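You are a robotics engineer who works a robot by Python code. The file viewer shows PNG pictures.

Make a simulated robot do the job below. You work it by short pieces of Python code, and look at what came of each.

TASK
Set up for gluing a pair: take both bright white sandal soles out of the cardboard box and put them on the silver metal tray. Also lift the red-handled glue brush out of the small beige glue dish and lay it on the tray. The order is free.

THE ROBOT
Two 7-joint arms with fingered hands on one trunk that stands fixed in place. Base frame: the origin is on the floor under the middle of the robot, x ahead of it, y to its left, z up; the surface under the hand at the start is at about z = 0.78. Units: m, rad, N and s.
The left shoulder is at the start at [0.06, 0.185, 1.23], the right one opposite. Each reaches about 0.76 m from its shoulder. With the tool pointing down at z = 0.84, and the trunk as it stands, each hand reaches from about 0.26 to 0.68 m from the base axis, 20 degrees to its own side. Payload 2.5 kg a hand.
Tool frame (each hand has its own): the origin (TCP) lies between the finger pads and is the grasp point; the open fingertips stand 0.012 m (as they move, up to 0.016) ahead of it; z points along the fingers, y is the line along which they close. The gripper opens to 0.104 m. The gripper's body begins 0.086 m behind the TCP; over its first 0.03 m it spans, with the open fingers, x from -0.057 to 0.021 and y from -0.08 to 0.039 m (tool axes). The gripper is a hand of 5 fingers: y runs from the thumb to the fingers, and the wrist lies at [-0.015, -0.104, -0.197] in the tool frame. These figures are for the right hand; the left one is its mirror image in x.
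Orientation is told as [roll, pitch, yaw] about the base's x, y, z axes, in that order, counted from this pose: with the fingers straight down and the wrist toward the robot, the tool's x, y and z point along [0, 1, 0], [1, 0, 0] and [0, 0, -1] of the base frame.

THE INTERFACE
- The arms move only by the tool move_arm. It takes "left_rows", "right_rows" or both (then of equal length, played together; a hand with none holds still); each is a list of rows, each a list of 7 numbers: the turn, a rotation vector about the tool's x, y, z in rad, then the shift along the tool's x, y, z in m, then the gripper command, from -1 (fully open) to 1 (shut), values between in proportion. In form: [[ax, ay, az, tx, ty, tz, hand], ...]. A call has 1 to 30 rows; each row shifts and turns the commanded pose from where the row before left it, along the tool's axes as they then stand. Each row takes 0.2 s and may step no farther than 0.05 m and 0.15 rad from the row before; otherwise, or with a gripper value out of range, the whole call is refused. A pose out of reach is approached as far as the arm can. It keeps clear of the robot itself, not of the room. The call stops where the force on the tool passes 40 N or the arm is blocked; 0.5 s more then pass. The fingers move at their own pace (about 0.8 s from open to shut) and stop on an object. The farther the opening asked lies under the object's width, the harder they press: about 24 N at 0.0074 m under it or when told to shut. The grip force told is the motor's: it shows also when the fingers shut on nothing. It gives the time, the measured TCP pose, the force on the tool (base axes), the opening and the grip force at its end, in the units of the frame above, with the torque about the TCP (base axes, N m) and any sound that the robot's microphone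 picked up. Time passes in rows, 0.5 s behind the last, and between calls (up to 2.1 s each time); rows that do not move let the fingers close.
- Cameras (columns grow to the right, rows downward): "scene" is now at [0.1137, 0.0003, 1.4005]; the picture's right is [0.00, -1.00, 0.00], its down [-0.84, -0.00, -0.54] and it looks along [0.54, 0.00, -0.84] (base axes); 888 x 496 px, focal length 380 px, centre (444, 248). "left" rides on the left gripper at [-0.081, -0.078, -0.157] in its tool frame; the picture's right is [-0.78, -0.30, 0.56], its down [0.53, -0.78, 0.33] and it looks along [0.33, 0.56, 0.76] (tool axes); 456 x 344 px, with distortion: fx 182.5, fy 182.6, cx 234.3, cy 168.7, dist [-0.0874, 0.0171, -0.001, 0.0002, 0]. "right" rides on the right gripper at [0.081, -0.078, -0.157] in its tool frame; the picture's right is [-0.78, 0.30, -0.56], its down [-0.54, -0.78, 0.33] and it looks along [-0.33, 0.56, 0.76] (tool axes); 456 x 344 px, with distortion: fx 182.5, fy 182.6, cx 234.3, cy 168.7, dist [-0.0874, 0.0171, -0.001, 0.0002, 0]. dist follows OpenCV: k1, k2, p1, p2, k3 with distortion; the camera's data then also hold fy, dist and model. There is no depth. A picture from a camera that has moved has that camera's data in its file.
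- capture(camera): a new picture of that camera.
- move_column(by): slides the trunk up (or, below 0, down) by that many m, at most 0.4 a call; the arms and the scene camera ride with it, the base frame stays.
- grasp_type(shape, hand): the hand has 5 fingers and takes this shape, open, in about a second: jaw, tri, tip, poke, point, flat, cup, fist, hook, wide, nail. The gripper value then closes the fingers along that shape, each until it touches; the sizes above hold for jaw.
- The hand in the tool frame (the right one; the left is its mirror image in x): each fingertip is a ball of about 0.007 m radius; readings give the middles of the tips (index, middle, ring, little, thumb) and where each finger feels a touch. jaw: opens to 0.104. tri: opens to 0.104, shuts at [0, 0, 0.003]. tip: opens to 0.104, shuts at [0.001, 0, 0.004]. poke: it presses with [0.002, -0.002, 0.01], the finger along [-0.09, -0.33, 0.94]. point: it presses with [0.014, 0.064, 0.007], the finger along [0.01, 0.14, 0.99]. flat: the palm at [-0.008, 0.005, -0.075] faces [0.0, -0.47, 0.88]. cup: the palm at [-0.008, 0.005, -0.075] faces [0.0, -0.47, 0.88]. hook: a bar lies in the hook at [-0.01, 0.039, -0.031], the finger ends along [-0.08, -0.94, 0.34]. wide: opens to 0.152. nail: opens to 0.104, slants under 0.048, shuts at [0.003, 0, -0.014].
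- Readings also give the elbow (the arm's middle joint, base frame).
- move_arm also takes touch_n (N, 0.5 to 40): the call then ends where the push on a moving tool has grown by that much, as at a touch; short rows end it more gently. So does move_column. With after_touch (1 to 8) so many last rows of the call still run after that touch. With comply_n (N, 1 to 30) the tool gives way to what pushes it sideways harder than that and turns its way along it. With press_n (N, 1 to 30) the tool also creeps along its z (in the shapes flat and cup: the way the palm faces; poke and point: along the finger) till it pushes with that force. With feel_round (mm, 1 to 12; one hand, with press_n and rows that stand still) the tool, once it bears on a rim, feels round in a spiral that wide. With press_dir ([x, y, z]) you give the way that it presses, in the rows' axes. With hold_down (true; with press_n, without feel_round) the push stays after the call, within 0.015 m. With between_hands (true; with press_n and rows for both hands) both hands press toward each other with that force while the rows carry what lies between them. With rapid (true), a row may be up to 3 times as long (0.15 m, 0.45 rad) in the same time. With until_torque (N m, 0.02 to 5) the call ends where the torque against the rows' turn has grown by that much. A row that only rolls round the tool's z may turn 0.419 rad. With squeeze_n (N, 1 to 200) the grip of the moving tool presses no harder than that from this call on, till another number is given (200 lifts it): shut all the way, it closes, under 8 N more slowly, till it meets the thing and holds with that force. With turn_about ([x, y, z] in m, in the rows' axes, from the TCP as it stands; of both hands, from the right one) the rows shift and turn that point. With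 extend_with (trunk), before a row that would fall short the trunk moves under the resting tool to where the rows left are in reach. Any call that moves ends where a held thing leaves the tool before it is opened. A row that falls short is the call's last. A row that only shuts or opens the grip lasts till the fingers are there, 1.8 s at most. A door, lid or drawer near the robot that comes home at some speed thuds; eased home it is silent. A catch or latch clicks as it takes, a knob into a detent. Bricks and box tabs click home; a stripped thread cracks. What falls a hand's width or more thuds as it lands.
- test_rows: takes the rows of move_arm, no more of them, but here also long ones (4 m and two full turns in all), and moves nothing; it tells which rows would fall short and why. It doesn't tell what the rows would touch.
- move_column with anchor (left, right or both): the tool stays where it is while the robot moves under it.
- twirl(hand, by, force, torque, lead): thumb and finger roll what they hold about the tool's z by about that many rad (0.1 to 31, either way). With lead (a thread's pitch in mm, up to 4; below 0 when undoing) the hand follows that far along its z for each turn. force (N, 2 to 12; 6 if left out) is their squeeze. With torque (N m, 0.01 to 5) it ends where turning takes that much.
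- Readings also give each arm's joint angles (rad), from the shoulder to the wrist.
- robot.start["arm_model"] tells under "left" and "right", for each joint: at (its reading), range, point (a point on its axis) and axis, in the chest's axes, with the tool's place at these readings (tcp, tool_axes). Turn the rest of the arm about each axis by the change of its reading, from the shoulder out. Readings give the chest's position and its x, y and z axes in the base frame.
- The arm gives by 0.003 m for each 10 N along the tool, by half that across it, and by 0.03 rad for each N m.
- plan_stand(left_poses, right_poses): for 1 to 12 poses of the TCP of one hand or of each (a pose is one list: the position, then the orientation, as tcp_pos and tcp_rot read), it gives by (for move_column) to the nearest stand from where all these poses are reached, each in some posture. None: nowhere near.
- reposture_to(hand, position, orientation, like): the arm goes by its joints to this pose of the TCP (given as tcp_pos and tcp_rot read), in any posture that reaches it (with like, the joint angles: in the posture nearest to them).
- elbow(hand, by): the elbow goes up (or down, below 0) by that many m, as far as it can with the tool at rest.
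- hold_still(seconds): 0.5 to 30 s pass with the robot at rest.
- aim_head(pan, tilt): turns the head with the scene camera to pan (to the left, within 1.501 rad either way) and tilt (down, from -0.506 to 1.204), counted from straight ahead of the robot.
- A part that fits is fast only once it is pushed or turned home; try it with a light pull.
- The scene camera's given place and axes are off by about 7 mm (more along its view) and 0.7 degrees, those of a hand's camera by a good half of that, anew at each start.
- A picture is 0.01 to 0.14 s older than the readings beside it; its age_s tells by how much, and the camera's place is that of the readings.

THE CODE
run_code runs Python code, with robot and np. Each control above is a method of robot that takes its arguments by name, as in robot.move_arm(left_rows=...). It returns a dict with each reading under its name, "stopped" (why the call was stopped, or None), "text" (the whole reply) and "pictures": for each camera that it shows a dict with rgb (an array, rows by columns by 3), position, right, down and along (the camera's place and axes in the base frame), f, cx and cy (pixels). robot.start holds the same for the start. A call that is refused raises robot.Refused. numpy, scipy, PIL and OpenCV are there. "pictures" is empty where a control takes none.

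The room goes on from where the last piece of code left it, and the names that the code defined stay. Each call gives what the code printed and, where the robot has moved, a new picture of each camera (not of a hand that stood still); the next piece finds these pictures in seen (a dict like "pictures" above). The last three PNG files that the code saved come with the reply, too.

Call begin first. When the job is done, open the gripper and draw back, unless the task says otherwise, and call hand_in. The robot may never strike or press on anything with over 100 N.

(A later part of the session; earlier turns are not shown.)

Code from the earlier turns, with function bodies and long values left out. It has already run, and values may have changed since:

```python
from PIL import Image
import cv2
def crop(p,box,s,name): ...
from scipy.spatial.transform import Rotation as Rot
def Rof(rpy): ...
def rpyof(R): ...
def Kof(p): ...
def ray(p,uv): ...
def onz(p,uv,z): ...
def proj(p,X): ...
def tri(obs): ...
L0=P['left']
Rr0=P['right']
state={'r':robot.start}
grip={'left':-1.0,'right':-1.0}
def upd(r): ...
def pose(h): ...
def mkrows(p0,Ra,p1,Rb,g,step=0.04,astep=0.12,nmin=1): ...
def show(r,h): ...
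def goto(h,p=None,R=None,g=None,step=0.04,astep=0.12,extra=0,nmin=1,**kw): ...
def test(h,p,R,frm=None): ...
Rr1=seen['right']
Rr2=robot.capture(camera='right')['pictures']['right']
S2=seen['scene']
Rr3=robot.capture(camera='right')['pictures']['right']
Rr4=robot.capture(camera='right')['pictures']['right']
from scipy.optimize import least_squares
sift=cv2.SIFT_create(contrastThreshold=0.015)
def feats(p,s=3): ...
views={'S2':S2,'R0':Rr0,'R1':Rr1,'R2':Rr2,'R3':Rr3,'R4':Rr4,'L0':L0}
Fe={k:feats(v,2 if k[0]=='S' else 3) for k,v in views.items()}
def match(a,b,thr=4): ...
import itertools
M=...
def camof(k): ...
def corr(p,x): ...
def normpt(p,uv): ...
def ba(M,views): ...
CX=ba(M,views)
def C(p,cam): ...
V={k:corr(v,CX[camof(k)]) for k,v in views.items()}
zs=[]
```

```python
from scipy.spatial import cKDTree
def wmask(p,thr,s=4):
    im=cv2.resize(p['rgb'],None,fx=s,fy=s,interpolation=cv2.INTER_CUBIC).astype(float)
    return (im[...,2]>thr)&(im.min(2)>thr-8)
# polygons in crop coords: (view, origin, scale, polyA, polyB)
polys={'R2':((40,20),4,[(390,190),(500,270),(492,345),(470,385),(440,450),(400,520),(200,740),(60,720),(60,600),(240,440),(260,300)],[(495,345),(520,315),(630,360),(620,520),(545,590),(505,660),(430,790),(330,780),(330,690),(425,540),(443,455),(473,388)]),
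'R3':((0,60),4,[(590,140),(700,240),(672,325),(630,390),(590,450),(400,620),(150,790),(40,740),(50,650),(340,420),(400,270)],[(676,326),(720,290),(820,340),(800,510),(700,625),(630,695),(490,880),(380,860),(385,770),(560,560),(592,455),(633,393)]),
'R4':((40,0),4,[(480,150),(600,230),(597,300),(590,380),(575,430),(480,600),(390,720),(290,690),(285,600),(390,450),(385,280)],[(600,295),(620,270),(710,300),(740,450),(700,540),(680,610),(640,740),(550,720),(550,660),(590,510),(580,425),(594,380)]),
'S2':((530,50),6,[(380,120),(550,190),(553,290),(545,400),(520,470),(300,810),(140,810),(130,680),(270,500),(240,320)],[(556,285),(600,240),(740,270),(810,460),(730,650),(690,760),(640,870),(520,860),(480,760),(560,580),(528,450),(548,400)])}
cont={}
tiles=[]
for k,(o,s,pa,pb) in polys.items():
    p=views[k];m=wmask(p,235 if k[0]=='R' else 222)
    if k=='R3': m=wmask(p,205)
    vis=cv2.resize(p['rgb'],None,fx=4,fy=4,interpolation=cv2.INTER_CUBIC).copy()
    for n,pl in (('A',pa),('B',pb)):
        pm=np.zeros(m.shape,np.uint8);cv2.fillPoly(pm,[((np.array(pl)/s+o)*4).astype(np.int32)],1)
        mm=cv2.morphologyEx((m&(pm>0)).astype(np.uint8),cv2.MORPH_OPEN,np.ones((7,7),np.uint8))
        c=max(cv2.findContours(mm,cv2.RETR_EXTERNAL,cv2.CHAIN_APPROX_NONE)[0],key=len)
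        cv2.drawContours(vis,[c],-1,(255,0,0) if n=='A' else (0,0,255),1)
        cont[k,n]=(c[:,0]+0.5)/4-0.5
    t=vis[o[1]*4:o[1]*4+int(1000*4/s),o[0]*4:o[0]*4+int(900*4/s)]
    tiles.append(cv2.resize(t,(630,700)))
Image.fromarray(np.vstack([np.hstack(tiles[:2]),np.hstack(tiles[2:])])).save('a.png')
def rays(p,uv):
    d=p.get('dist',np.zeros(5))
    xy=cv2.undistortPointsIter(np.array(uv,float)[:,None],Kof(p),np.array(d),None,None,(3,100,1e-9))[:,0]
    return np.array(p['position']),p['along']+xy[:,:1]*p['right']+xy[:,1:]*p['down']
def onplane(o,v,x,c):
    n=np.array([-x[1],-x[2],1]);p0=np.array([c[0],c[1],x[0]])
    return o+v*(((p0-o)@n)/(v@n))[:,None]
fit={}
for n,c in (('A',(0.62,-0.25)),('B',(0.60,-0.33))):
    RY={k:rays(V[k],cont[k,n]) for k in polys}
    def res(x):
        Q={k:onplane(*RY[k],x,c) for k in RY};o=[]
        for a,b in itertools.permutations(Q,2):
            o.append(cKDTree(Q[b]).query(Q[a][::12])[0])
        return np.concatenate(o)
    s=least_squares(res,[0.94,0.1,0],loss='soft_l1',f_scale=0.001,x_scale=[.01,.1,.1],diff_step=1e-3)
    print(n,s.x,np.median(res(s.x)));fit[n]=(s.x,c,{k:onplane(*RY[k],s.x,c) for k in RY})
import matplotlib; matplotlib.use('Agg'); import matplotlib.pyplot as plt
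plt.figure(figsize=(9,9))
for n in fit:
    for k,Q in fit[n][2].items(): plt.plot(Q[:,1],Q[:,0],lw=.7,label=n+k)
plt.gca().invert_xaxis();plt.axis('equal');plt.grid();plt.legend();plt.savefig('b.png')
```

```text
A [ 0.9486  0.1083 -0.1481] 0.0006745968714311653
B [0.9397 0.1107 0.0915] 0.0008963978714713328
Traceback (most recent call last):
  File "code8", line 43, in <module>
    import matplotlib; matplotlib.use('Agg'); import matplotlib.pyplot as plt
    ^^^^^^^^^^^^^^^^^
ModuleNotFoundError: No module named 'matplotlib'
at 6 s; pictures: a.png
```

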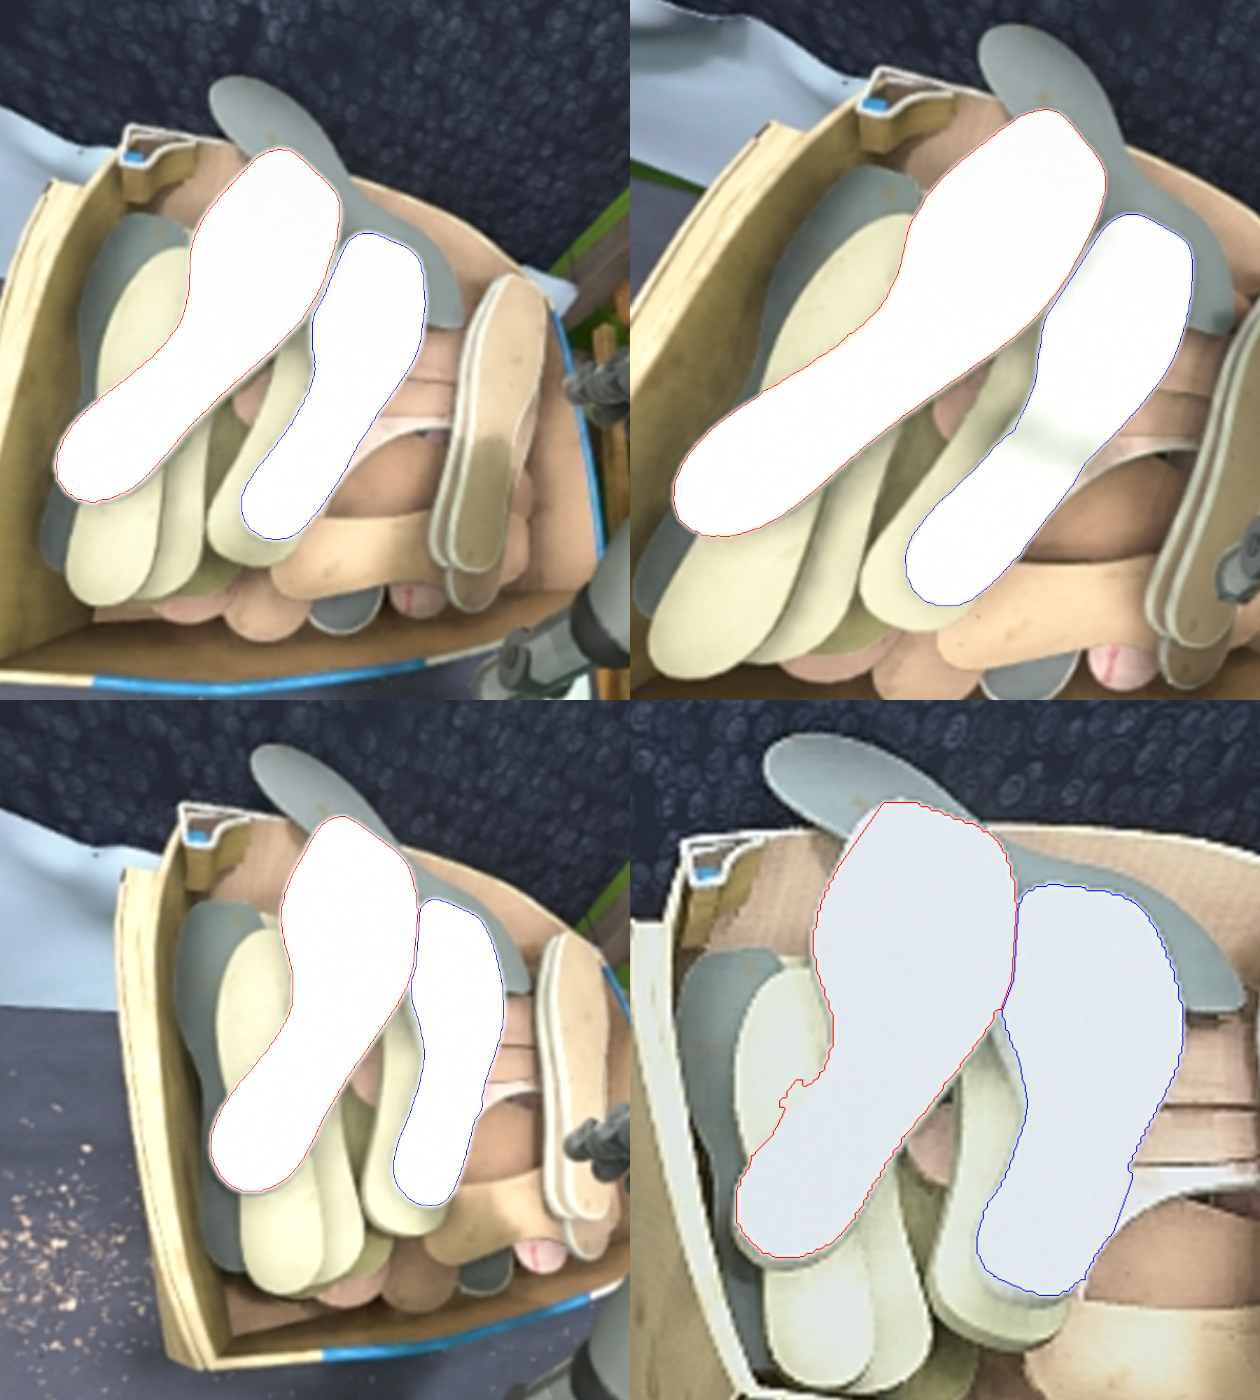

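```python
def ortho(p,xr,yr,zf,ppm=3000,grid=0.02,polys=[],pts=[]):
    H=int((xr[1]-xr[0])*ppm);W=int((yr[1]-yr[0])*ppm)
    xs=xr[1]-np.arange(H)/ppm;ys=yr[1]-np.arange(W)/ppm
    Xg,Yg=np.meshgrid(xs,ys,indexing='ij');Z=zf(Xg,Yg) if callable(zf) else np.full_like(Xg,zf)
    D=np.stack([Xg,Yg,Z],-1)-p['position']
    a=D@p['right']/(D@p['along']);b=D@p['down']/(D@p['along'])
    d=p.get('dist',np.zeros(5));r2=a*a+b*b;k=1+d[0]*r2+d[1]*r2*r2
    u=(a*k+2*d[2]*a*b+d[3]*(r2+2*a*a))*p['f']+p['cx'];v=(b*k+d[2]*(r2+2*b*b)+2*d[3]*a*b)*p.get('fy',p['f'])+p['cy']
    im=cv2.remap(p['rgb'],u.astype(np.float32),v.astype(np.float32),cv2.INTER_CUBIC).copy()
    f=lambda x,y:(int((yr[1]-y)*ppm),int((xr[1]-x)*ppm))
    ov=im.copy()
    for x in np.arange(np.ceil(xr[0]/grid)*grid,xr[1],grid):
        cv2.line(ov,f(x,yr[0]),f(x,yr[1]),(0,160,255),1);cv2.putText(im,'%.2f'%x,f(x,yr[1]),0,0.45,(255,0,0),1);cv2.putText(ov,'%.2f'%x,f(x,yr[1]),0,0.45,(255,0,0),1)
    for y in np.arange(np.ceil(yr[0]/grid)*grid,yr[1],grid):
        cv2.line(ov,f(xr[0],y),f(xr[1],y),(0,160,255),1)
        for i in (im,ov):cv2.putText(i,'%.2f'%y,f(xr[0]+0.002,y),0,0.4,(255,0,0),1)
    im=cv2.addWeighted(im,.55,ov,.45,0)
    for Q in polys: cv2.polylines(im,[np.array([f(q[0],q[1]) for q in Q],np.int32)],True,(255,0,0),1)
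    for q in pts: cv2.circle(im,f(q[0],q[1]),int(0.007*ppm),(0,200,0),2)
    return im
def zfn(n):
    x,c,_=fit[n];return lambda X,Y:x[0]+x[1]*(X-c[0])+x[2]*(Y-c[1])
for n,fn in (('A','a.png'),('B','b.png')):
    Image.fromarray(ortho(V['R3'],(0.46,0.80),(-0.44,-0.14),zfn(n),polys=list(fit[n][2].values()))).save(fn)
    Q=fit[n][2]['R3'];print(n,Q.min(0),Q.max(0))
```

```text
A [ 0.538  -0.311   0.9307] [ 0.7794 -0.1788  0.9712]
B [ 0.5166 -0.3827  0.9335] [ 0.7407 -0.2673  0.955 ]
at 6 s; pictures: a.png, b.png
```

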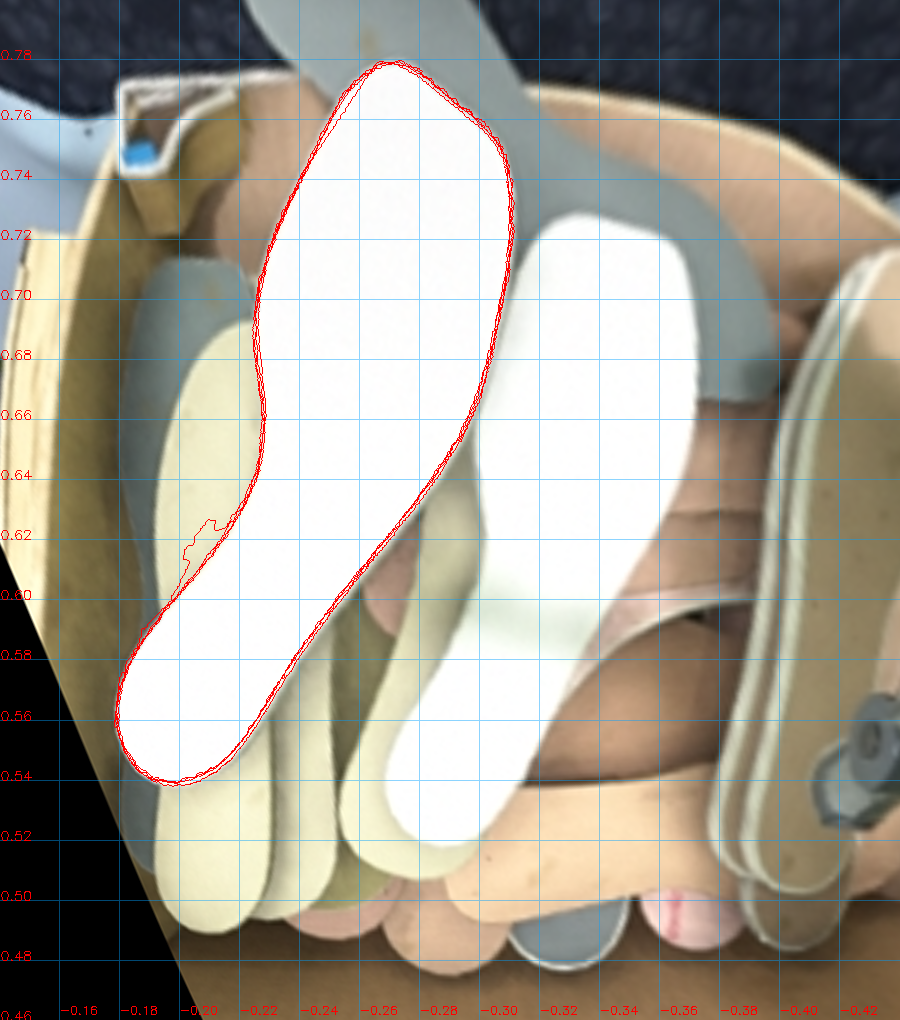

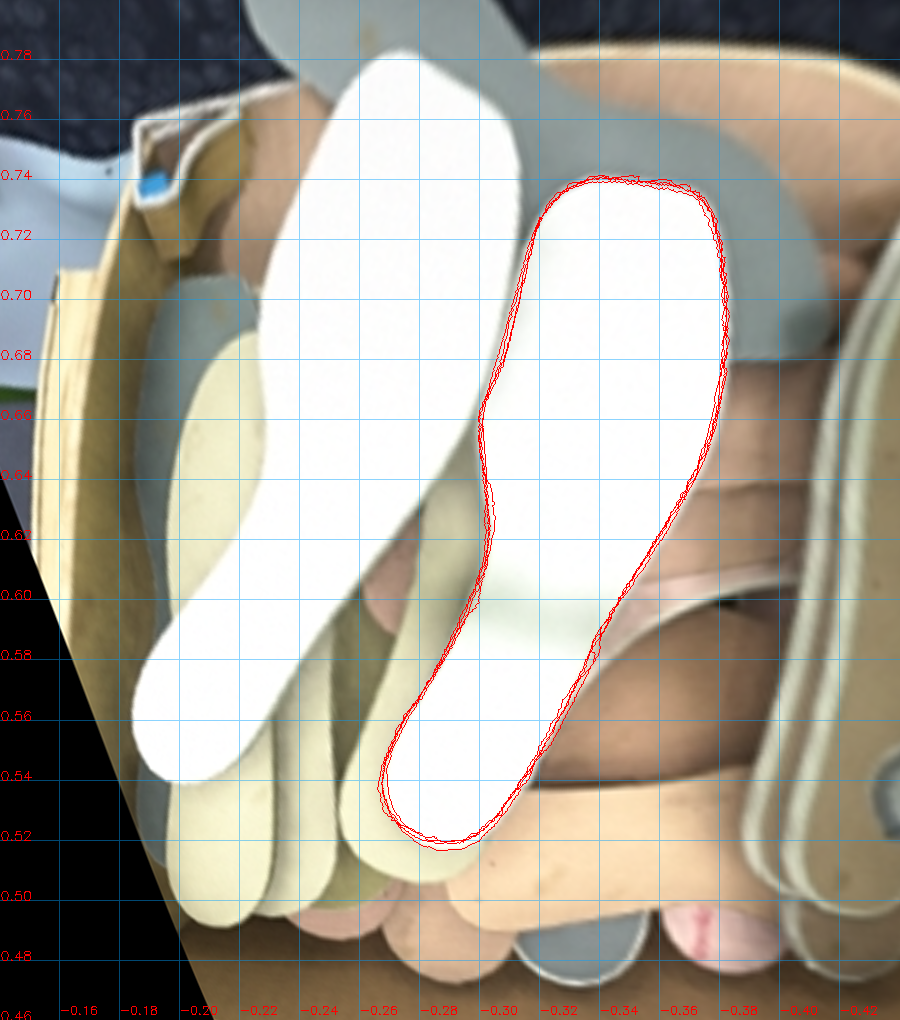

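```python
r=goto('right',[0.44,-0.36,1.10],[0,0,0.3])
r=upd(robot.move_column(by=-0.2,anchor='both'));print(r['text'])
r=upd(robot.aim_head(pan=-0.3,tilt=0.6))
S3=C(robot.capture(camera='scene')['pictures']['scene'],'scene')
c=proj(S3,[0.62,-0.28,0.94])[0].astype(int);print(c)
crop(S3,(c[0]-110,c[1]-70,c[0]+110,c[1]+80),6,'a.png')
```

```text
right t 8.5 pos [0.4424, -0.3504, 1.0954] rot [0.006, 0.003, 0.213] F [-0.8, 0.1, -0.9] M [0.01, -0.01, -0.01] open 0.1038 gf 0.0 stop None
clock: 9.6
left_tcp_pos: [0.4336, 0.3083, 1.0747]
left_tcp_rot: [0.0, 0.001, 0.0]
left_force: [0.0, -0.2, -0.5]
left_moment: [-0.01, 0.01, 0.02]
left_opening: 0.1038
left_gripper_force: 0.1
left_shape: jaw
left_fingertips: [[-0.0066, 0.0586, 0.0026], [0.0107, 0.059, 0.0042], [0.0285, 0.0602, -0.0001], [0.043, 0.057, -0.0186], [0.0002, -0.0588, 0.0017]]
left_joint angles: [0.627, 0.874, 0.045, 2.046, 0.937, -1.885, 0.347]
left_elbow: [0.1749, 0.3932, 1.0726]
right_tcp_pos: [0.4419, -0.3523, 1.0974]
right_tcp_rot: [0.006, 0.003, 0.213]
right_force: [0.0, 0.1, 0.5]
right_moment: [0.0, -0.01, 0.02]
right_opening: 0.1038
right_gripper_force: 0.0
right_shape: jaw
right_fingertips: [[0.0056, 0.0582, 0.003], [-0.011, 0.0584, 0.0042], [-0.0284, 0.0589, 0.0003], [-0.0423, 0.0565, -0.0192], [-0.0004, -0.059, 0.002]]
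right_joint angles: [1.731, 1.47, -1.395, 1.794, -1.553, 1.257, -3.012]
right_elbow: [0.1054, -0.4521, 1.2088]
right hand out of reach, approached as far as the arm can: row 1
trunk travel left (down, up): [-0.594, 0.346]
chest position: [0.0007, -0.0005, 1.1992]
chest axes: [[1.0, 0.0, 0.0001], [0.0, 1.0, 0.0], [-0.0001, 0.0, 1.0]]
head pan, tilt: [0.003, 1.005]
[497 287]
at 11 s; pictures: scene, right, a.png
```

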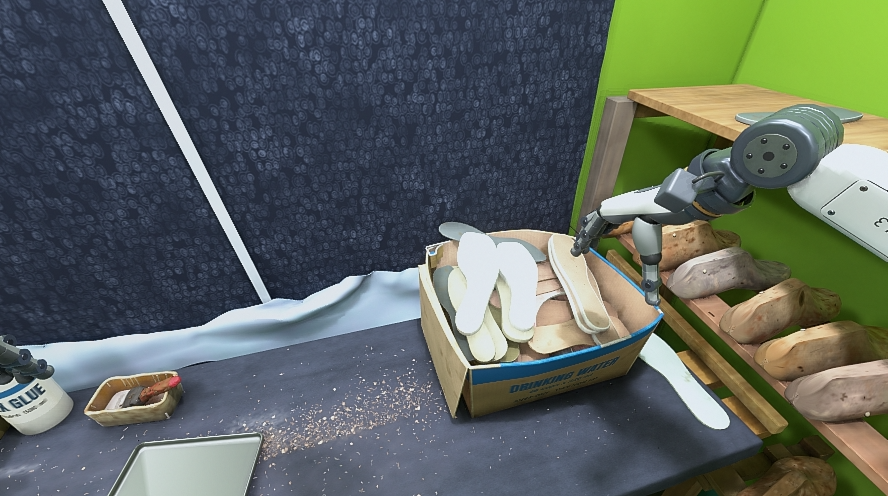

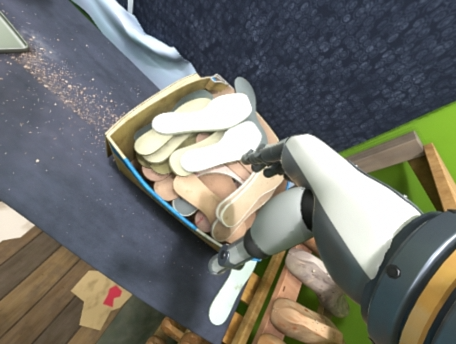

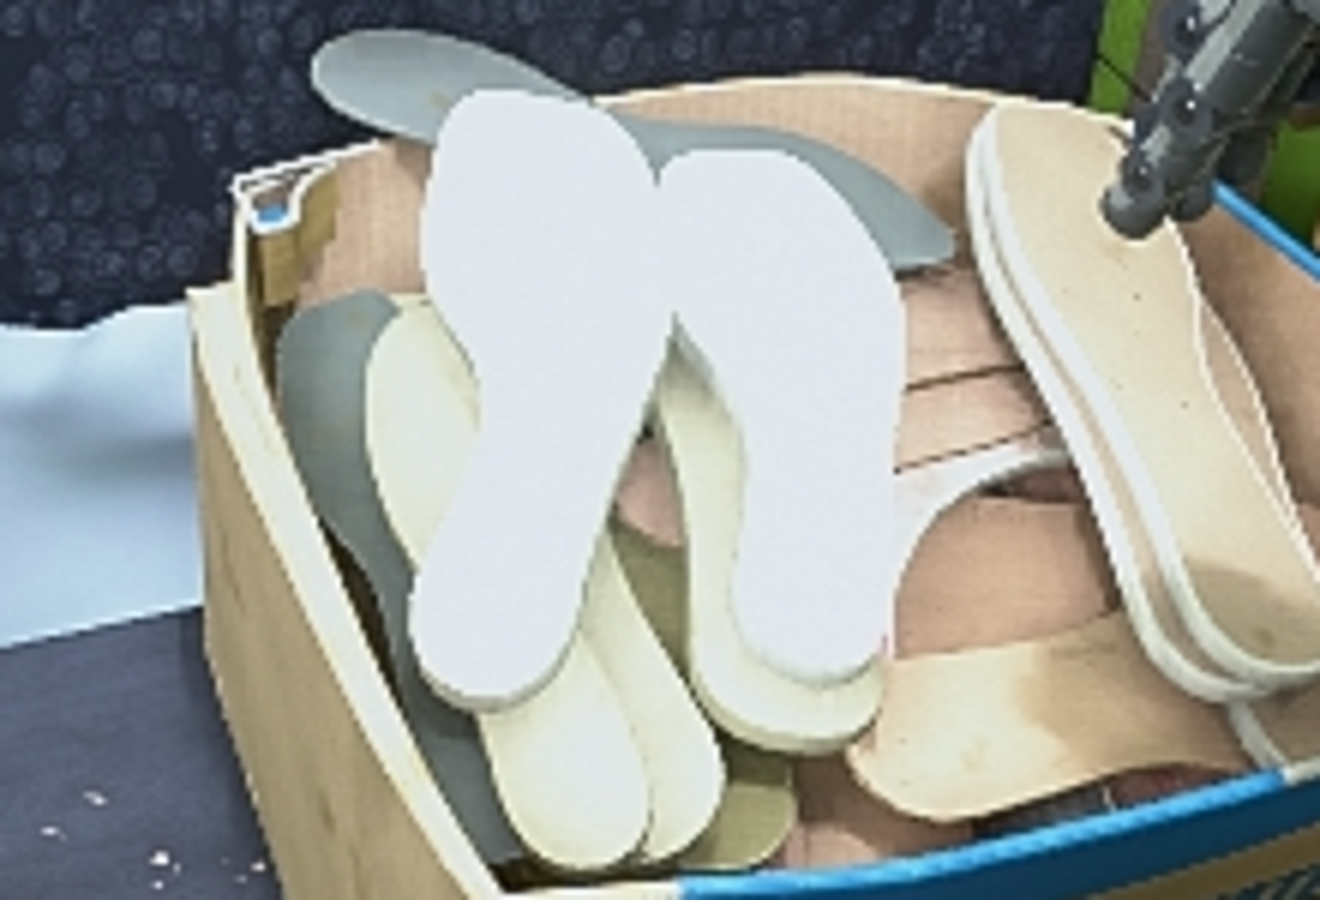

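```python
AM=robot.start['arm_model']
def fk(h,q,chest=None,full=False):
    m=AM[h];chest=np.array(state['r']['chest position']) if chest is None else np.array(chest)
    R=np.eye(3);t=np.zeros(3);pts=[]
    for i in range(7):
        p=np.array(m['point'][i]);a=np.array(m['axis'][i]);a=a/np.linalg.norm(a)
        pts.append(R@p+t+chest)
        Ri=Rot.from_rotvec(a*(q[i]-m['at'][i])).as_matrix()
        t=R@(p-Ri@p)+t;R=R@Ri
    T=np.array(m['tool_axes']).T
    if full: return R@np.array(m['tcp'])+t+chest,R@T,np.array(pts)
    return R@np.array(m['tcp'])+t+chest,R@T
print(fk('right',state['r']['right_joint angles']),pose('right'))
def ik(h,p,R,q0,chest=None,wreg=0.002):
    rg=np.array(AM[h]['range']);R=Rof(R) if np.ndim(R)==1 else R
    def res(q):
        a,b=fk(h,q,chest);return np.r_[a-p,0.2*Rot.from_matrix(b@R.T).as_rotvec(),wreg*(q-q0)]
    s=least_squares(res,np.clip(q0,rg[:,0]+.06,rg[:,1]-.06),bounds=(rg[:,0]+.05,rg[:,1]-.05))
    return s.x,np.linalg.norm(s.fun[:6])
def iks(h,p,R,chest=None,n=14):
    rg=np.array(AM[h]['range']);rng=np.random.default_rng(0);out=[]
    for i in range(n):
        q0=np.r_[rng.uniform(0.3,1.6),rng.uniform(.2,1.3),rng.uniform(-1.3,1.3),1.5,rng.uniform(-2.5,2.5),rng.uniform(-1.8,1.8),rng.uniform(-2.8,2.8)]
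        q,e=ik(h,np.array(p),R,q0,chest,0.0005)
        if e<0.002: out.append((np.min(np.minimum(q-rg[:,0],rg[:,1]-q)),q))
    out.sort(key=lambda x:-x[0])
    for m,q in out[:6]: print(round(m,2),q.round(2),'elbow',fk(h,q,chest,True)[2][3].round(2))
    return out
print('pickA');o=iks('right',[0.62,-0.24,0.945],[-0.15,-0.1,0.92],[0,0,1.2])
print('place');o=iks('right',[0.40,0.31,0.79],[0,0,1.08],[0,0,1.1])
print(robot.plan_stand(right_poses=[[0.62,-0.24,0.945,0,0,0.92],[0.62,-0.24,1.05,0,0,0.92]])['text'])
print(robot.plan_stand(right_poses=[[0.40,0.31,0.79,0,0,1.08],[0.40,0.31,1.0,0,0,1.08]])['text'])
```

```text
(array([ 0.4427, -0.3518,  1.0961]), array([[-0.2096,  0.9778, -0.0055],
       [ 0.9778,  0.2097,  0.0034],
       [ 0.0045, -0.0047, -1.    ]])) (array([ 0.4433, -0.351 ,  1.0937]), array([[-0.2114,  0.9774, -0.0052],
       [ 0.9774,  0.2114,  0.005 ],
       [ 0.006 , -0.004 , -1.    ]]))
pickA
0.81 [ 1.21  0.66 -1.03  0.84 -1.48  1.02  2.14] elbow [ 0.27 -0.34  1.13]
0.81 [ 1.07  0.56 -0.61  0.84 -1.82  1.18  2.12] elbow [ 0.27 -0.32  1.1 ]
0.81 [ 1.19  0.65 -0.99  0.84 -1.51  1.03  2.14] elbow [ 0.27 -0.34  1.13]
0.81 [ 1.18  0.65 -0.96  0.84 -1.54  1.04  2.14] elbow [ 0.27 -0.33  1.13]
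0.81 [ 1.09  0.58 -0.67  0.84 -1.76  1.15  2.13] elbow [ 0.27 -0.32  1.11]
0.81 [ 1.18  0.65 -0.96  0.84  1.61 -1.04 -1.  ] elbow [ 0.27 -0.33  1.13]
place
by: None
by: None
at 11 s; pictures: scene
```

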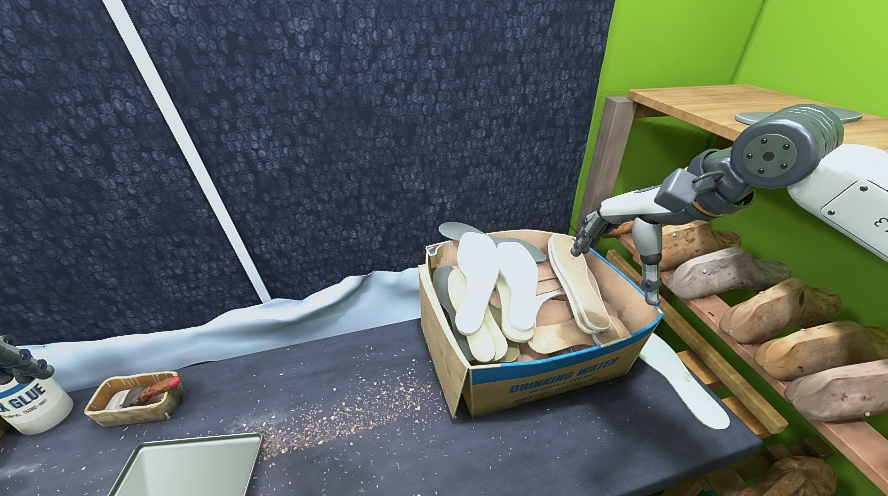

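```python
def ps(h,poses):
    return robot.plan_stand(**{h+'_poses':[[float(x) for x in p] for p in poses]})['text']
for p in [[0.62,-0.24,0.945,0,0,0.92],[0.62,-0.24,0.945,-0.15,-0.1,0.92],[0.62,-0.24,1.03,-0.15,-0.1,0.92],[0.605,-0.325,0.94,0,-0.1,1.0],[0.605,-0.325,1.03,0,-0.1,1.0]]:
    print(p,ps('right',[p]))
for y in (0.1,0.15,0.2,0.24,0.28,0.32):
    print(y,[ps('right',[[0.40,y,0.79,0,0,yaw]]) for yaw in (0.8,1.08,1.4)])
for h in ('left',):
    for p in [[0.40,0.25,0.79,0,0,1.08],[0.40,0.32,0.79,0,0,1.08],[0.40,0.25,0.79,0,0,1.08-np.pi],[0.40,0.32,0.79,0,0,1.08-np.pi],[0.45,0.0,0.79,0,0,-1],[0.45,0.32,0.79,0,0,-1.6],[0.66,0.32,0.83,0,0,0],[0.66,0.32,0.83,0,-0.3,0],[0.66,0.32,0.83,0,-0.5,0]]:
        print(p,ps('left',[p]))
q=state['r']['right_joint angles'];pts=fk('right',q,full=True)[2];print(pts,np.linalg.norm(pts[3]-pts[1]),np.linalg.norm(pts[5]-pts[3]))
```

```text
[0.62, -0.24, 0.945, 0, 0, 0.92] by: None
[0.62, -0.24, 0.945, -0.15, -0.1, 0.92] by: 0.0
[0.62, -0.24, 1.03, -0.15, -0.1, 0.92] by: 0.0
[0.605, -0.325, 0.94, 0, -0.1, 1.0] by: None
[0.605, -0.325, 1.03, 0, -0.1, 1.0] by: None
0.1 ['by: 0.0', 'by: 0.0', 'by: -0.1']
0.15 ['by: 0.0', 'by: -0.1', 'by: -0.1']
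0.2 ['by: -0.1', 'by: -0.2', 'by: -0.2']
0.24 ['by: -0.2', 'by: -0.2', 'by: -0.2']
0.28 ['by: -0.2', 'by: -0.2', 'by: -0.2']
0.32 ['by: None', 'by: None', 'by: None']
[0.4, 0.25, 0.79, 0, 0, 1.08] by: 0.0
[0.4, 0.32, 0.79, 0, 0, 1.08] by: 0.0
[0.4, 0.25, 0.79, 0, 0, -2.061592653589793] by: -0.2
[0.4, 0.32, 0.79, 0, 0, -2.061592653589793] by: -0.2
[0.45, 0.0, 0.79, 0, 0, -1] by: 0.0
[0.45, 0.32, 0.79, 0, 0, -1.6] by: -0.2
[0.66, 0.32, 0.83, 0, 0, 0] by: None
[0.66, 0.32, 0.83, 0, -0.3, 0] by: -0.2
[0.66, 0.32, 0.83, 0, -0.5, 0] by: -0.2
[[ 0.0607 -0.1267  1.1992]
 [ 0.0607 -0.1855  1.1992]
 [ 0.0687 -0.2661  1.2004]
 [ 0.1062 -0.4522  1.21  ]
 [ 0.1866 -0.4449  1.238 ]
 [ 0.3448 -0.389   1.2937]
 [ 0.3769 -0.3819  1.2497]] 0.27076813333457966 0.2606993146619091
at 11 s; pictures: scene
```

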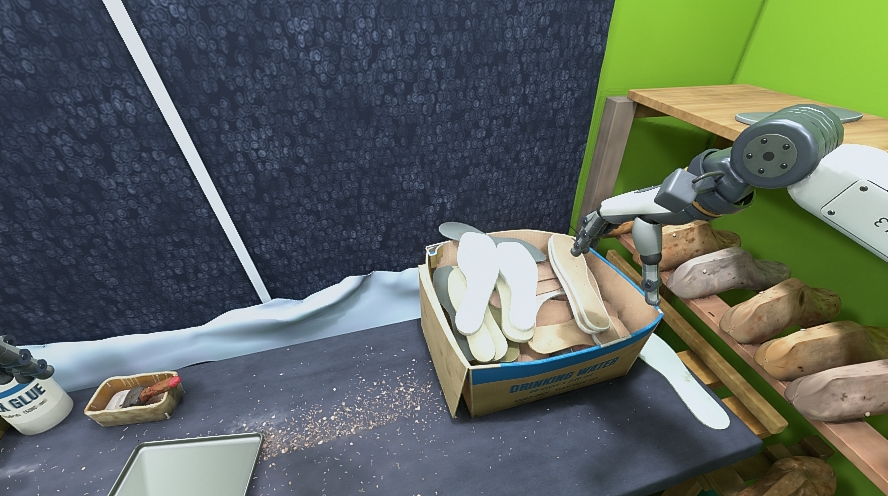

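```python
def solepose(n,xy,yaw,lean_y=0,lean_x=0):
    x,c,_=fit[n];nrm=np.array([-x[1],-x[2],1]);nrm/=np.linalg.norm(nrm)
    z=-nrm;y=np.array([np.cos(yaw),np.sin(yaw),0]);y[2]=-(y[:2]@nrm[:2])/nrm[2];y/=np.linalg.norm(y)
    R=np.stack([np.cross(y,z),y,z],1)
    return np.array([xy[0],xy[1],zfn(n)(*xy)]),R@Rot.from_rotvec([lean_x,lean_y,0]).as_matrix()
pA,RA=solepose('A',(0.62,-0.24),0.92);print(pA,rpyof(RA))
pB,RB=solepose('B',(0.595,-0.318),1.08);print(pB,rpyof(RB))
for ch in (1.2,1.1):
  for nm,p,R in (('A',pA,RA),('Aup',pA+[0,0,0.1],RA),('B',pB,RB),('Bup',pB+[0,0,.08],RB)):
    q,e=ik('right',p,R,np.array([1.18,0.65,-0.96,0.84,1.61,-1.04,-1.0]),[0,0,ch]);print(ch,nm,q.round(2),round(e,4),fk('right',q,[0,0,ch],True)[2][3])
print('place');o=iks('right',[0.39,0.25,0.79],[0,0,1.08],[0,0,1.03])
print('place');o=iks('right',[0.39,0.25,0.79],[0,0,1.08],[0,0,1.1])
Image.fromarray(ortho(V['S2'],(0.24,0.62),(0.12,0.44),0.792,ppm=2800)).save('a.png')
Image.fromarray(ortho(V['L0'],(0.24,0.62),(0.12,0.44),0.792,ppm=2800)).save('b.png')
```

```text
[ 0.62   -0.24    0.9471] [-0.1739  0.0522  0.92  ]
[ 0.595  -0.318   0.9402] [-0.054 -0.132  1.08 ]
1.2 A [ 1.27  0.58 -1.06  0.79  1.49 -1.12 -0.92] 0.0 [ 0.2876 -0.3191  1.1406]
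1.2 Aup [ 1.48  0.58 -1.05  0.8   1.49 -1.31 -0.84] 0.0 [ 0.2948 -0.3193  1.1876]
1.2 B [ 1.35  0.53 -0.86  0.16  1.73 -1.37 -1.62] 0.0087 [ 0.2973 -0.3092  1.1607]
1.2 Bup [ 1.52  0.54 -0.89  0.16  1.69 -1.5  -1.51] 0.005 [ 0.2996 -0.3112  1.2004]
1.1 A [ 1.48  0.58 -1.05  0.8   1.49 -1.31 -0.84] 0.0 [ 0.2948 -0.3193  1.0876]
1.1 Aup [ 1.75  0.45 -1.07  0.5   1.49 -1.48 -0.92] 0.0001 [ 0.3057 -0.2855  1.1534]
1.1 B [ 1.56  0.54 -0.9   0.16  1.68 -1.52 -1.49] 0.0053 [ 0.2994 -0.3111  1.1106]
1.1 Bup [ 1.73  0.54 -0.94  0.16  1.65 -1.61 -1.39] 0.0115 [ 0.2954 -0.3088  1.1508]
place
0.18 [ 1.33 -0.22 -1.46  1.28 -2.12  1.07 -2.68] elbow [ 0.31 -0.11  0.97]
0.17 [ 1.27 -0.23 -1.4   1.28  0.96 -1.12  0.43] elbow [ 0.31 -0.1   0.96]
0.16 [ 1.21 -0.24 -1.33  1.28  0.9  -1.17  0.38] elbow [ 0.3  -0.1   0.94]
0.14 [ 1.16 -0.26 -1.27  1.28  0.84 -1.21  0.35] elbow [ 0.3  -0.1   0.93]
0.07 [ 0.99 -0.33 -1.08  1.28 -2.49  1.33 -2.93] elbow [ 0.27 -0.08  0.9 ]
0.05 [ 0.94 -0.35 -1.02  1.28  0.59 -1.36  0.16] elbow [ 0.27 -0.08  0.89]
place
0.17 [ 1.16 -0.23 -1.51  1.2  -2.25  0.96 -2.72] elbow [ 0.3 -0.1  1. ]
0.16 [ 1.11 -0.24 -1.45  1.2   0.84 -1.    0.38] elbow [ 0.29 -0.1   0.99]
0.15 [ 1.03 -0.25 -1.35  1.2   0.76 -1.06  0.31] elbow [ 0.28 -0.1   0.97]
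0.14 [ 1.   -0.26 -1.31  1.2   0.73 -1.08  0.29] elbow [ 0.28 -0.1   0.97]
0.05 [ 0.77 -0.35 -1.02  1.2   0.46 -1.22  0.06] elbow [ 0.24 -0.08  0.93]
0.05 [ 0.89 -0.29 -1.18  1.2  -2.53  1.15 -2.95] elbow [ 0.26 -0.09  0.95]
at 11 s; pictures: a.png, b.png
```

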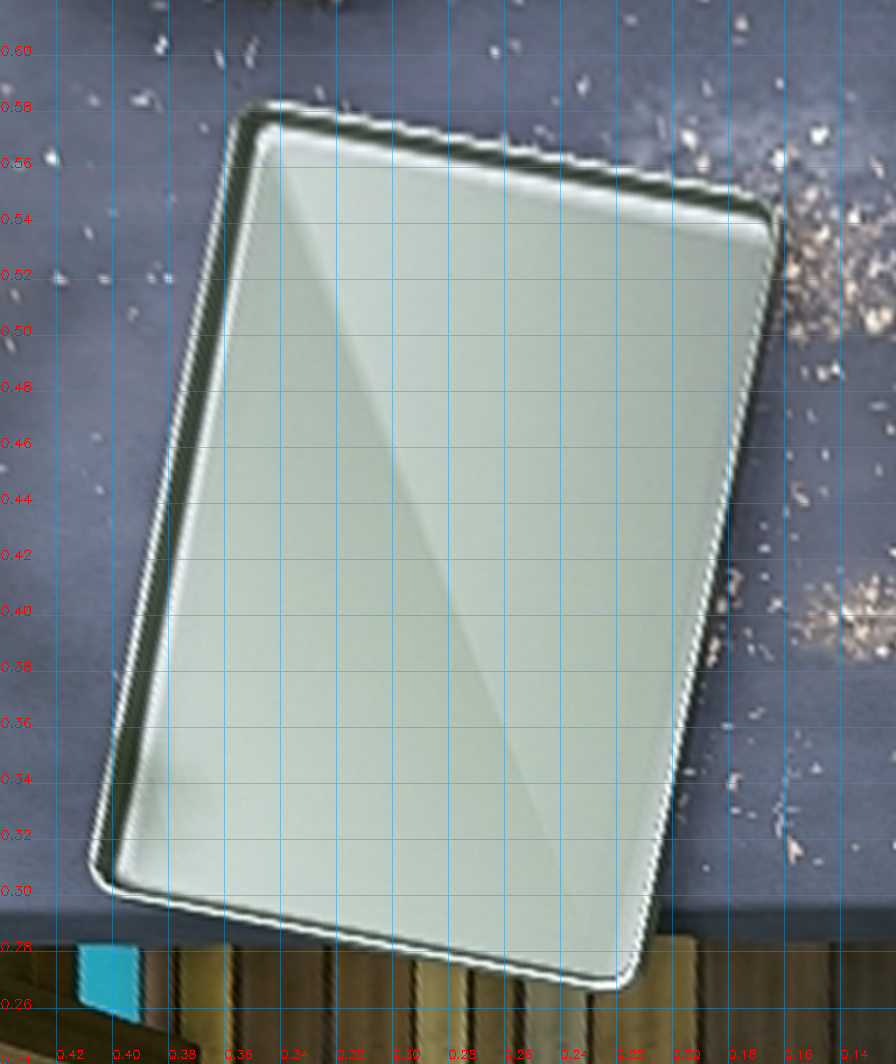

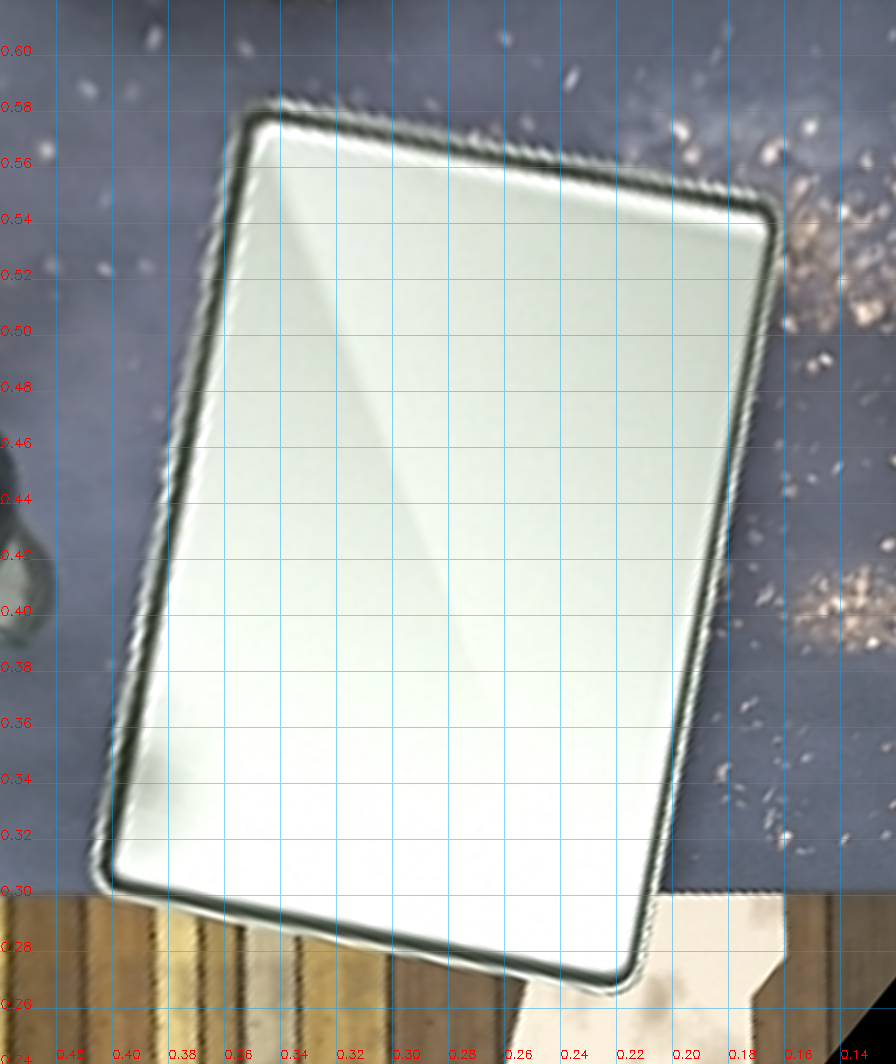

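```python
r=upd(robot.aim_head(pan=-0.15,tilt=0.9))
r=goto('right',[0.42,-0.12,1.13],[0,0,-0.2])
pt=np.array([0.44,-0.10,1.12]);Rt=[-0.1,0,0.9]
q,e=ik('right',pt,Rt,np.array([1.3,0.5,-0.96,1.5,1.5,-1.3,-0.8]));print(q,e)
try:
    r=upd(robot.reposture_to(hand='right',position=list(pt),orientation=Rt,like=[float(x) for x in q]));show(r,'right');print(r['right_joint angles'])
except robot.Refused as ex: print(ex)
r=upd(robot.grasp_type(shape='tri',hand='right'));print(r['right_fingertips'])
for g in (-0.3,-0.1,0.15):
    r=goto('right',g=g);print(np.array(r['right_fingertips']))
```

```text
right t 13.7 pos [0.4167, -0.1193, 1.1318] rot [-0.007, -0.006, -0.203] F [-0.1, -0.1, -0.6] M [0.01, 0.0, 0.02] open 0.1038 gf 0.2 stop None
[ 1.3856  0.7895 -0.8706  1.9398  1.4399 -1.5267  0.1355] 3.7540782750191354e-05
right t 19.4 pos [0.4399, -0.1, 1.1198] rot [-0.101, 0.002, 0.902] F [0.2, 0.6, 0.3] M [0.01, 0.0, -0.01] open 0.1038 gf 0.0 stop None
[1.379, 0.785, -0.86, 1.937, 1.436, -1.536, 0.131]
[[0.0085, 0.0579, 0.0025], [-0.009, 0.0587, 0.0041], [-0.0256, -0.0075, -0.0503], [-0.0362, -0.0094, -0.0574], [-0.0004, -0.059, 0.002]]
right t 21.4 pos [0.4401, -0.1001, 1.1195] rot [-0.101, 0.001, 0.899] F [1.0, 0.4, -0.3] M [0.0, 0.01, -0.01] open 0.0647 gf 0.1 stop None
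[[ 0.009   0.0392  0.0041]
 [-0.0094  0.0401  0.0049]
 [-0.0252 -0.0064 -0.054 ]
 [-0.0376 -0.0084 -0.0621]
 [ 0.0003 -0.0383  0.0036]]
right t 22.3 pos [0.4401, -0.1001, 1.1195] rot [-0.101, 0.001, 0.899] F [-0.3, -0.2, -0.6] M [-0.03, 0.01, -0.02] open 0.0544 gf 0.1 stop None
[[ 0.0088  0.0353  0.0046]
 [-0.0092  0.0357  0.0044]
 [-0.0252 -0.0064 -0.054 ]
 [-0.0365 -0.0082 -0.0628]
 [-0.0001 -0.0338  0.0026]]
right t 23.4 pos [0.4401, -0.1001, 1.1195] rot [-0.101, 0.001, 0.899] F [0.0, 0.4, 0.9] M [-0.01, -0.01, 0.0] open 0.0425 gf 0.1 stop None
[[ 0.0089  0.0288  0.0039]
 [-0.0089  0.0288  0.0043]
 [-0.0249 -0.0068 -0.0563]
 [-0.0365 -0.0073 -0.0625]
 [ 0.     -0.0286  0.003 ]]
at 23 s; pictures: scene, right
```

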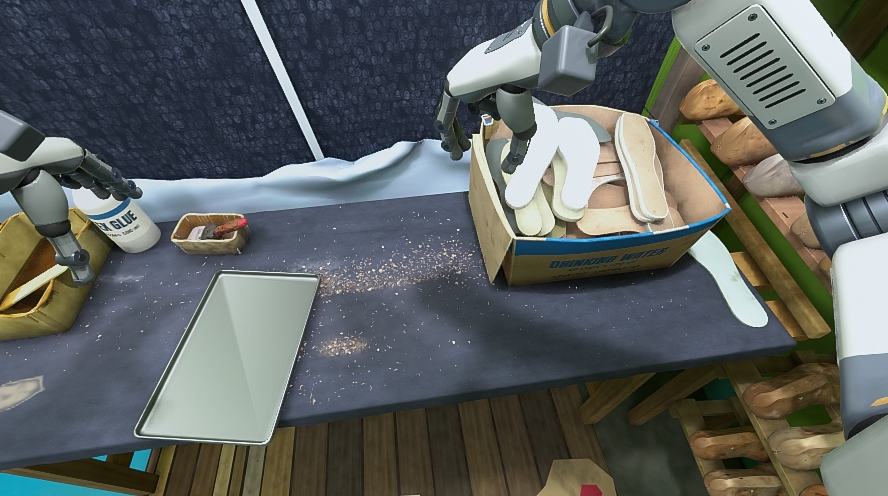

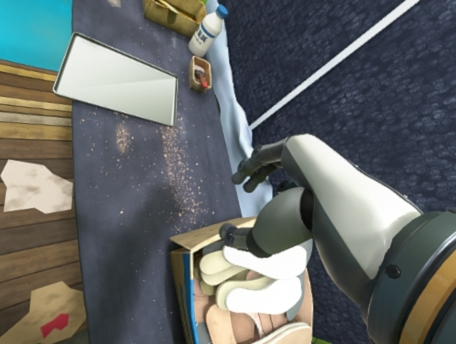

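```python
def widths(n,p,R,xs=(-0.03,-0.02,-0.009,0,0.009,0.02,0.03)):
    Q=(np.vstack([fit[n][2][k] for k in ('R2','R3','R4')])-p)@R
    for x in xs:
        s=Q[np.abs(Q[:,0]-x)<0.001]; print(x,round(np.median(s[s[:,1]<0,1]),4),round(np.median(s[s[:,1]>0,1]),4))
pA,RA=solepose('A',(0.617,-0.2375),0.92);widths('A',pA,RA)
robot.move_arm(right_rows=[[0,0,0,0,0,0,-0.3]],squeeze_n=14);grip['right']=-0.3
r=goto('right',pA-RA[:,2]*0.11,RA)
r=goto('right',pA-RA[:,2]*0.045,RA,step=0.02,touch_n=4)
print(r['right_joint angles'],r['chest position'])
def overlay(p,pts=[],lines=[],box=None,s=4,name='a.png'):
    im=cv2.resize(p['rgb'],None,fx=s,fy=s,interpolation=cv2.INTER_CUBIC).copy()
    for X in pts:
        u=(proj(p,X)[0]+.5)*s-.5;d=np.linalg.norm(X-p['position'])
        cv2.circle(im,(int(u[0]),int(u[1])),int(0.007/d*p['f']*s),(255,0,0),1)
    for Q in lines:
        u=(proj(p,Q)+.5)*s-.5;cv2.polylines(im,[u.astype(np.int32)],True,(0,200,0),1)
    if box is not None: im=im[max(0,int(box[1]*s)):int(box[3]*s),max(0,int(box[0]*s)):int(box[2]*s)]
    Image.fromarray(im).save(name)
def tips(h):
    p,R=pose(h);return np.array(state['r'][h+'_fingertips'])@R.T+p
def cap(cam): return C(robot.capture(camera=cam)['pictures'][cam],cam)
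Rr5=cap('right');S5=cap('scene')
overlay(Rr5,tips('right')[[0,1,4]],[fit[n][2]['R3'] for n in 'AB'],(120,110,360,344),4,'a.png')
c=proj(S5,pA)[0];overlay(S5,tips('right')[[0,1,4]],[fit[n][2]['R3'] for n in 'AB'],(c[0]-80,c[1]-80,c[0]+80,c[1]+70),6,'b.png')
```

```text
-0.03 -0.0232 0.0341
-0.02 -0.023 0.028
-0.009 -0.0227 0.0232
0 -0.0221 0.0215
0.009 -0.022 0.0208
0.02 -0.0222 0.0206
0.03 -0.0227 0.0211
right t 25.8 pos [0.6047, -0.2204, 1.0537] rot [-0.167, 0.051, 0.923] F [-0.3, -0.5, -0.9] M [0.04, 0.01, -0.02] open 0.0659 gf 0.0 stop None
right t 28.8 pos [0.614, -0.2311, 0.9914] rot [-0.175, 0.053, 0.92] F [0.3, -0.1, -0.2] M [-0.01, 0.0, -0.05] open 0.0659 gf 0.1 stop None
[1.278, 0.593, -0.895, 0.92, 1.351, -1.26, -0.813] [0.0005, 0.0001, 1.2006]
at 29 s; pictures: scene, right, a.png, b.png
```

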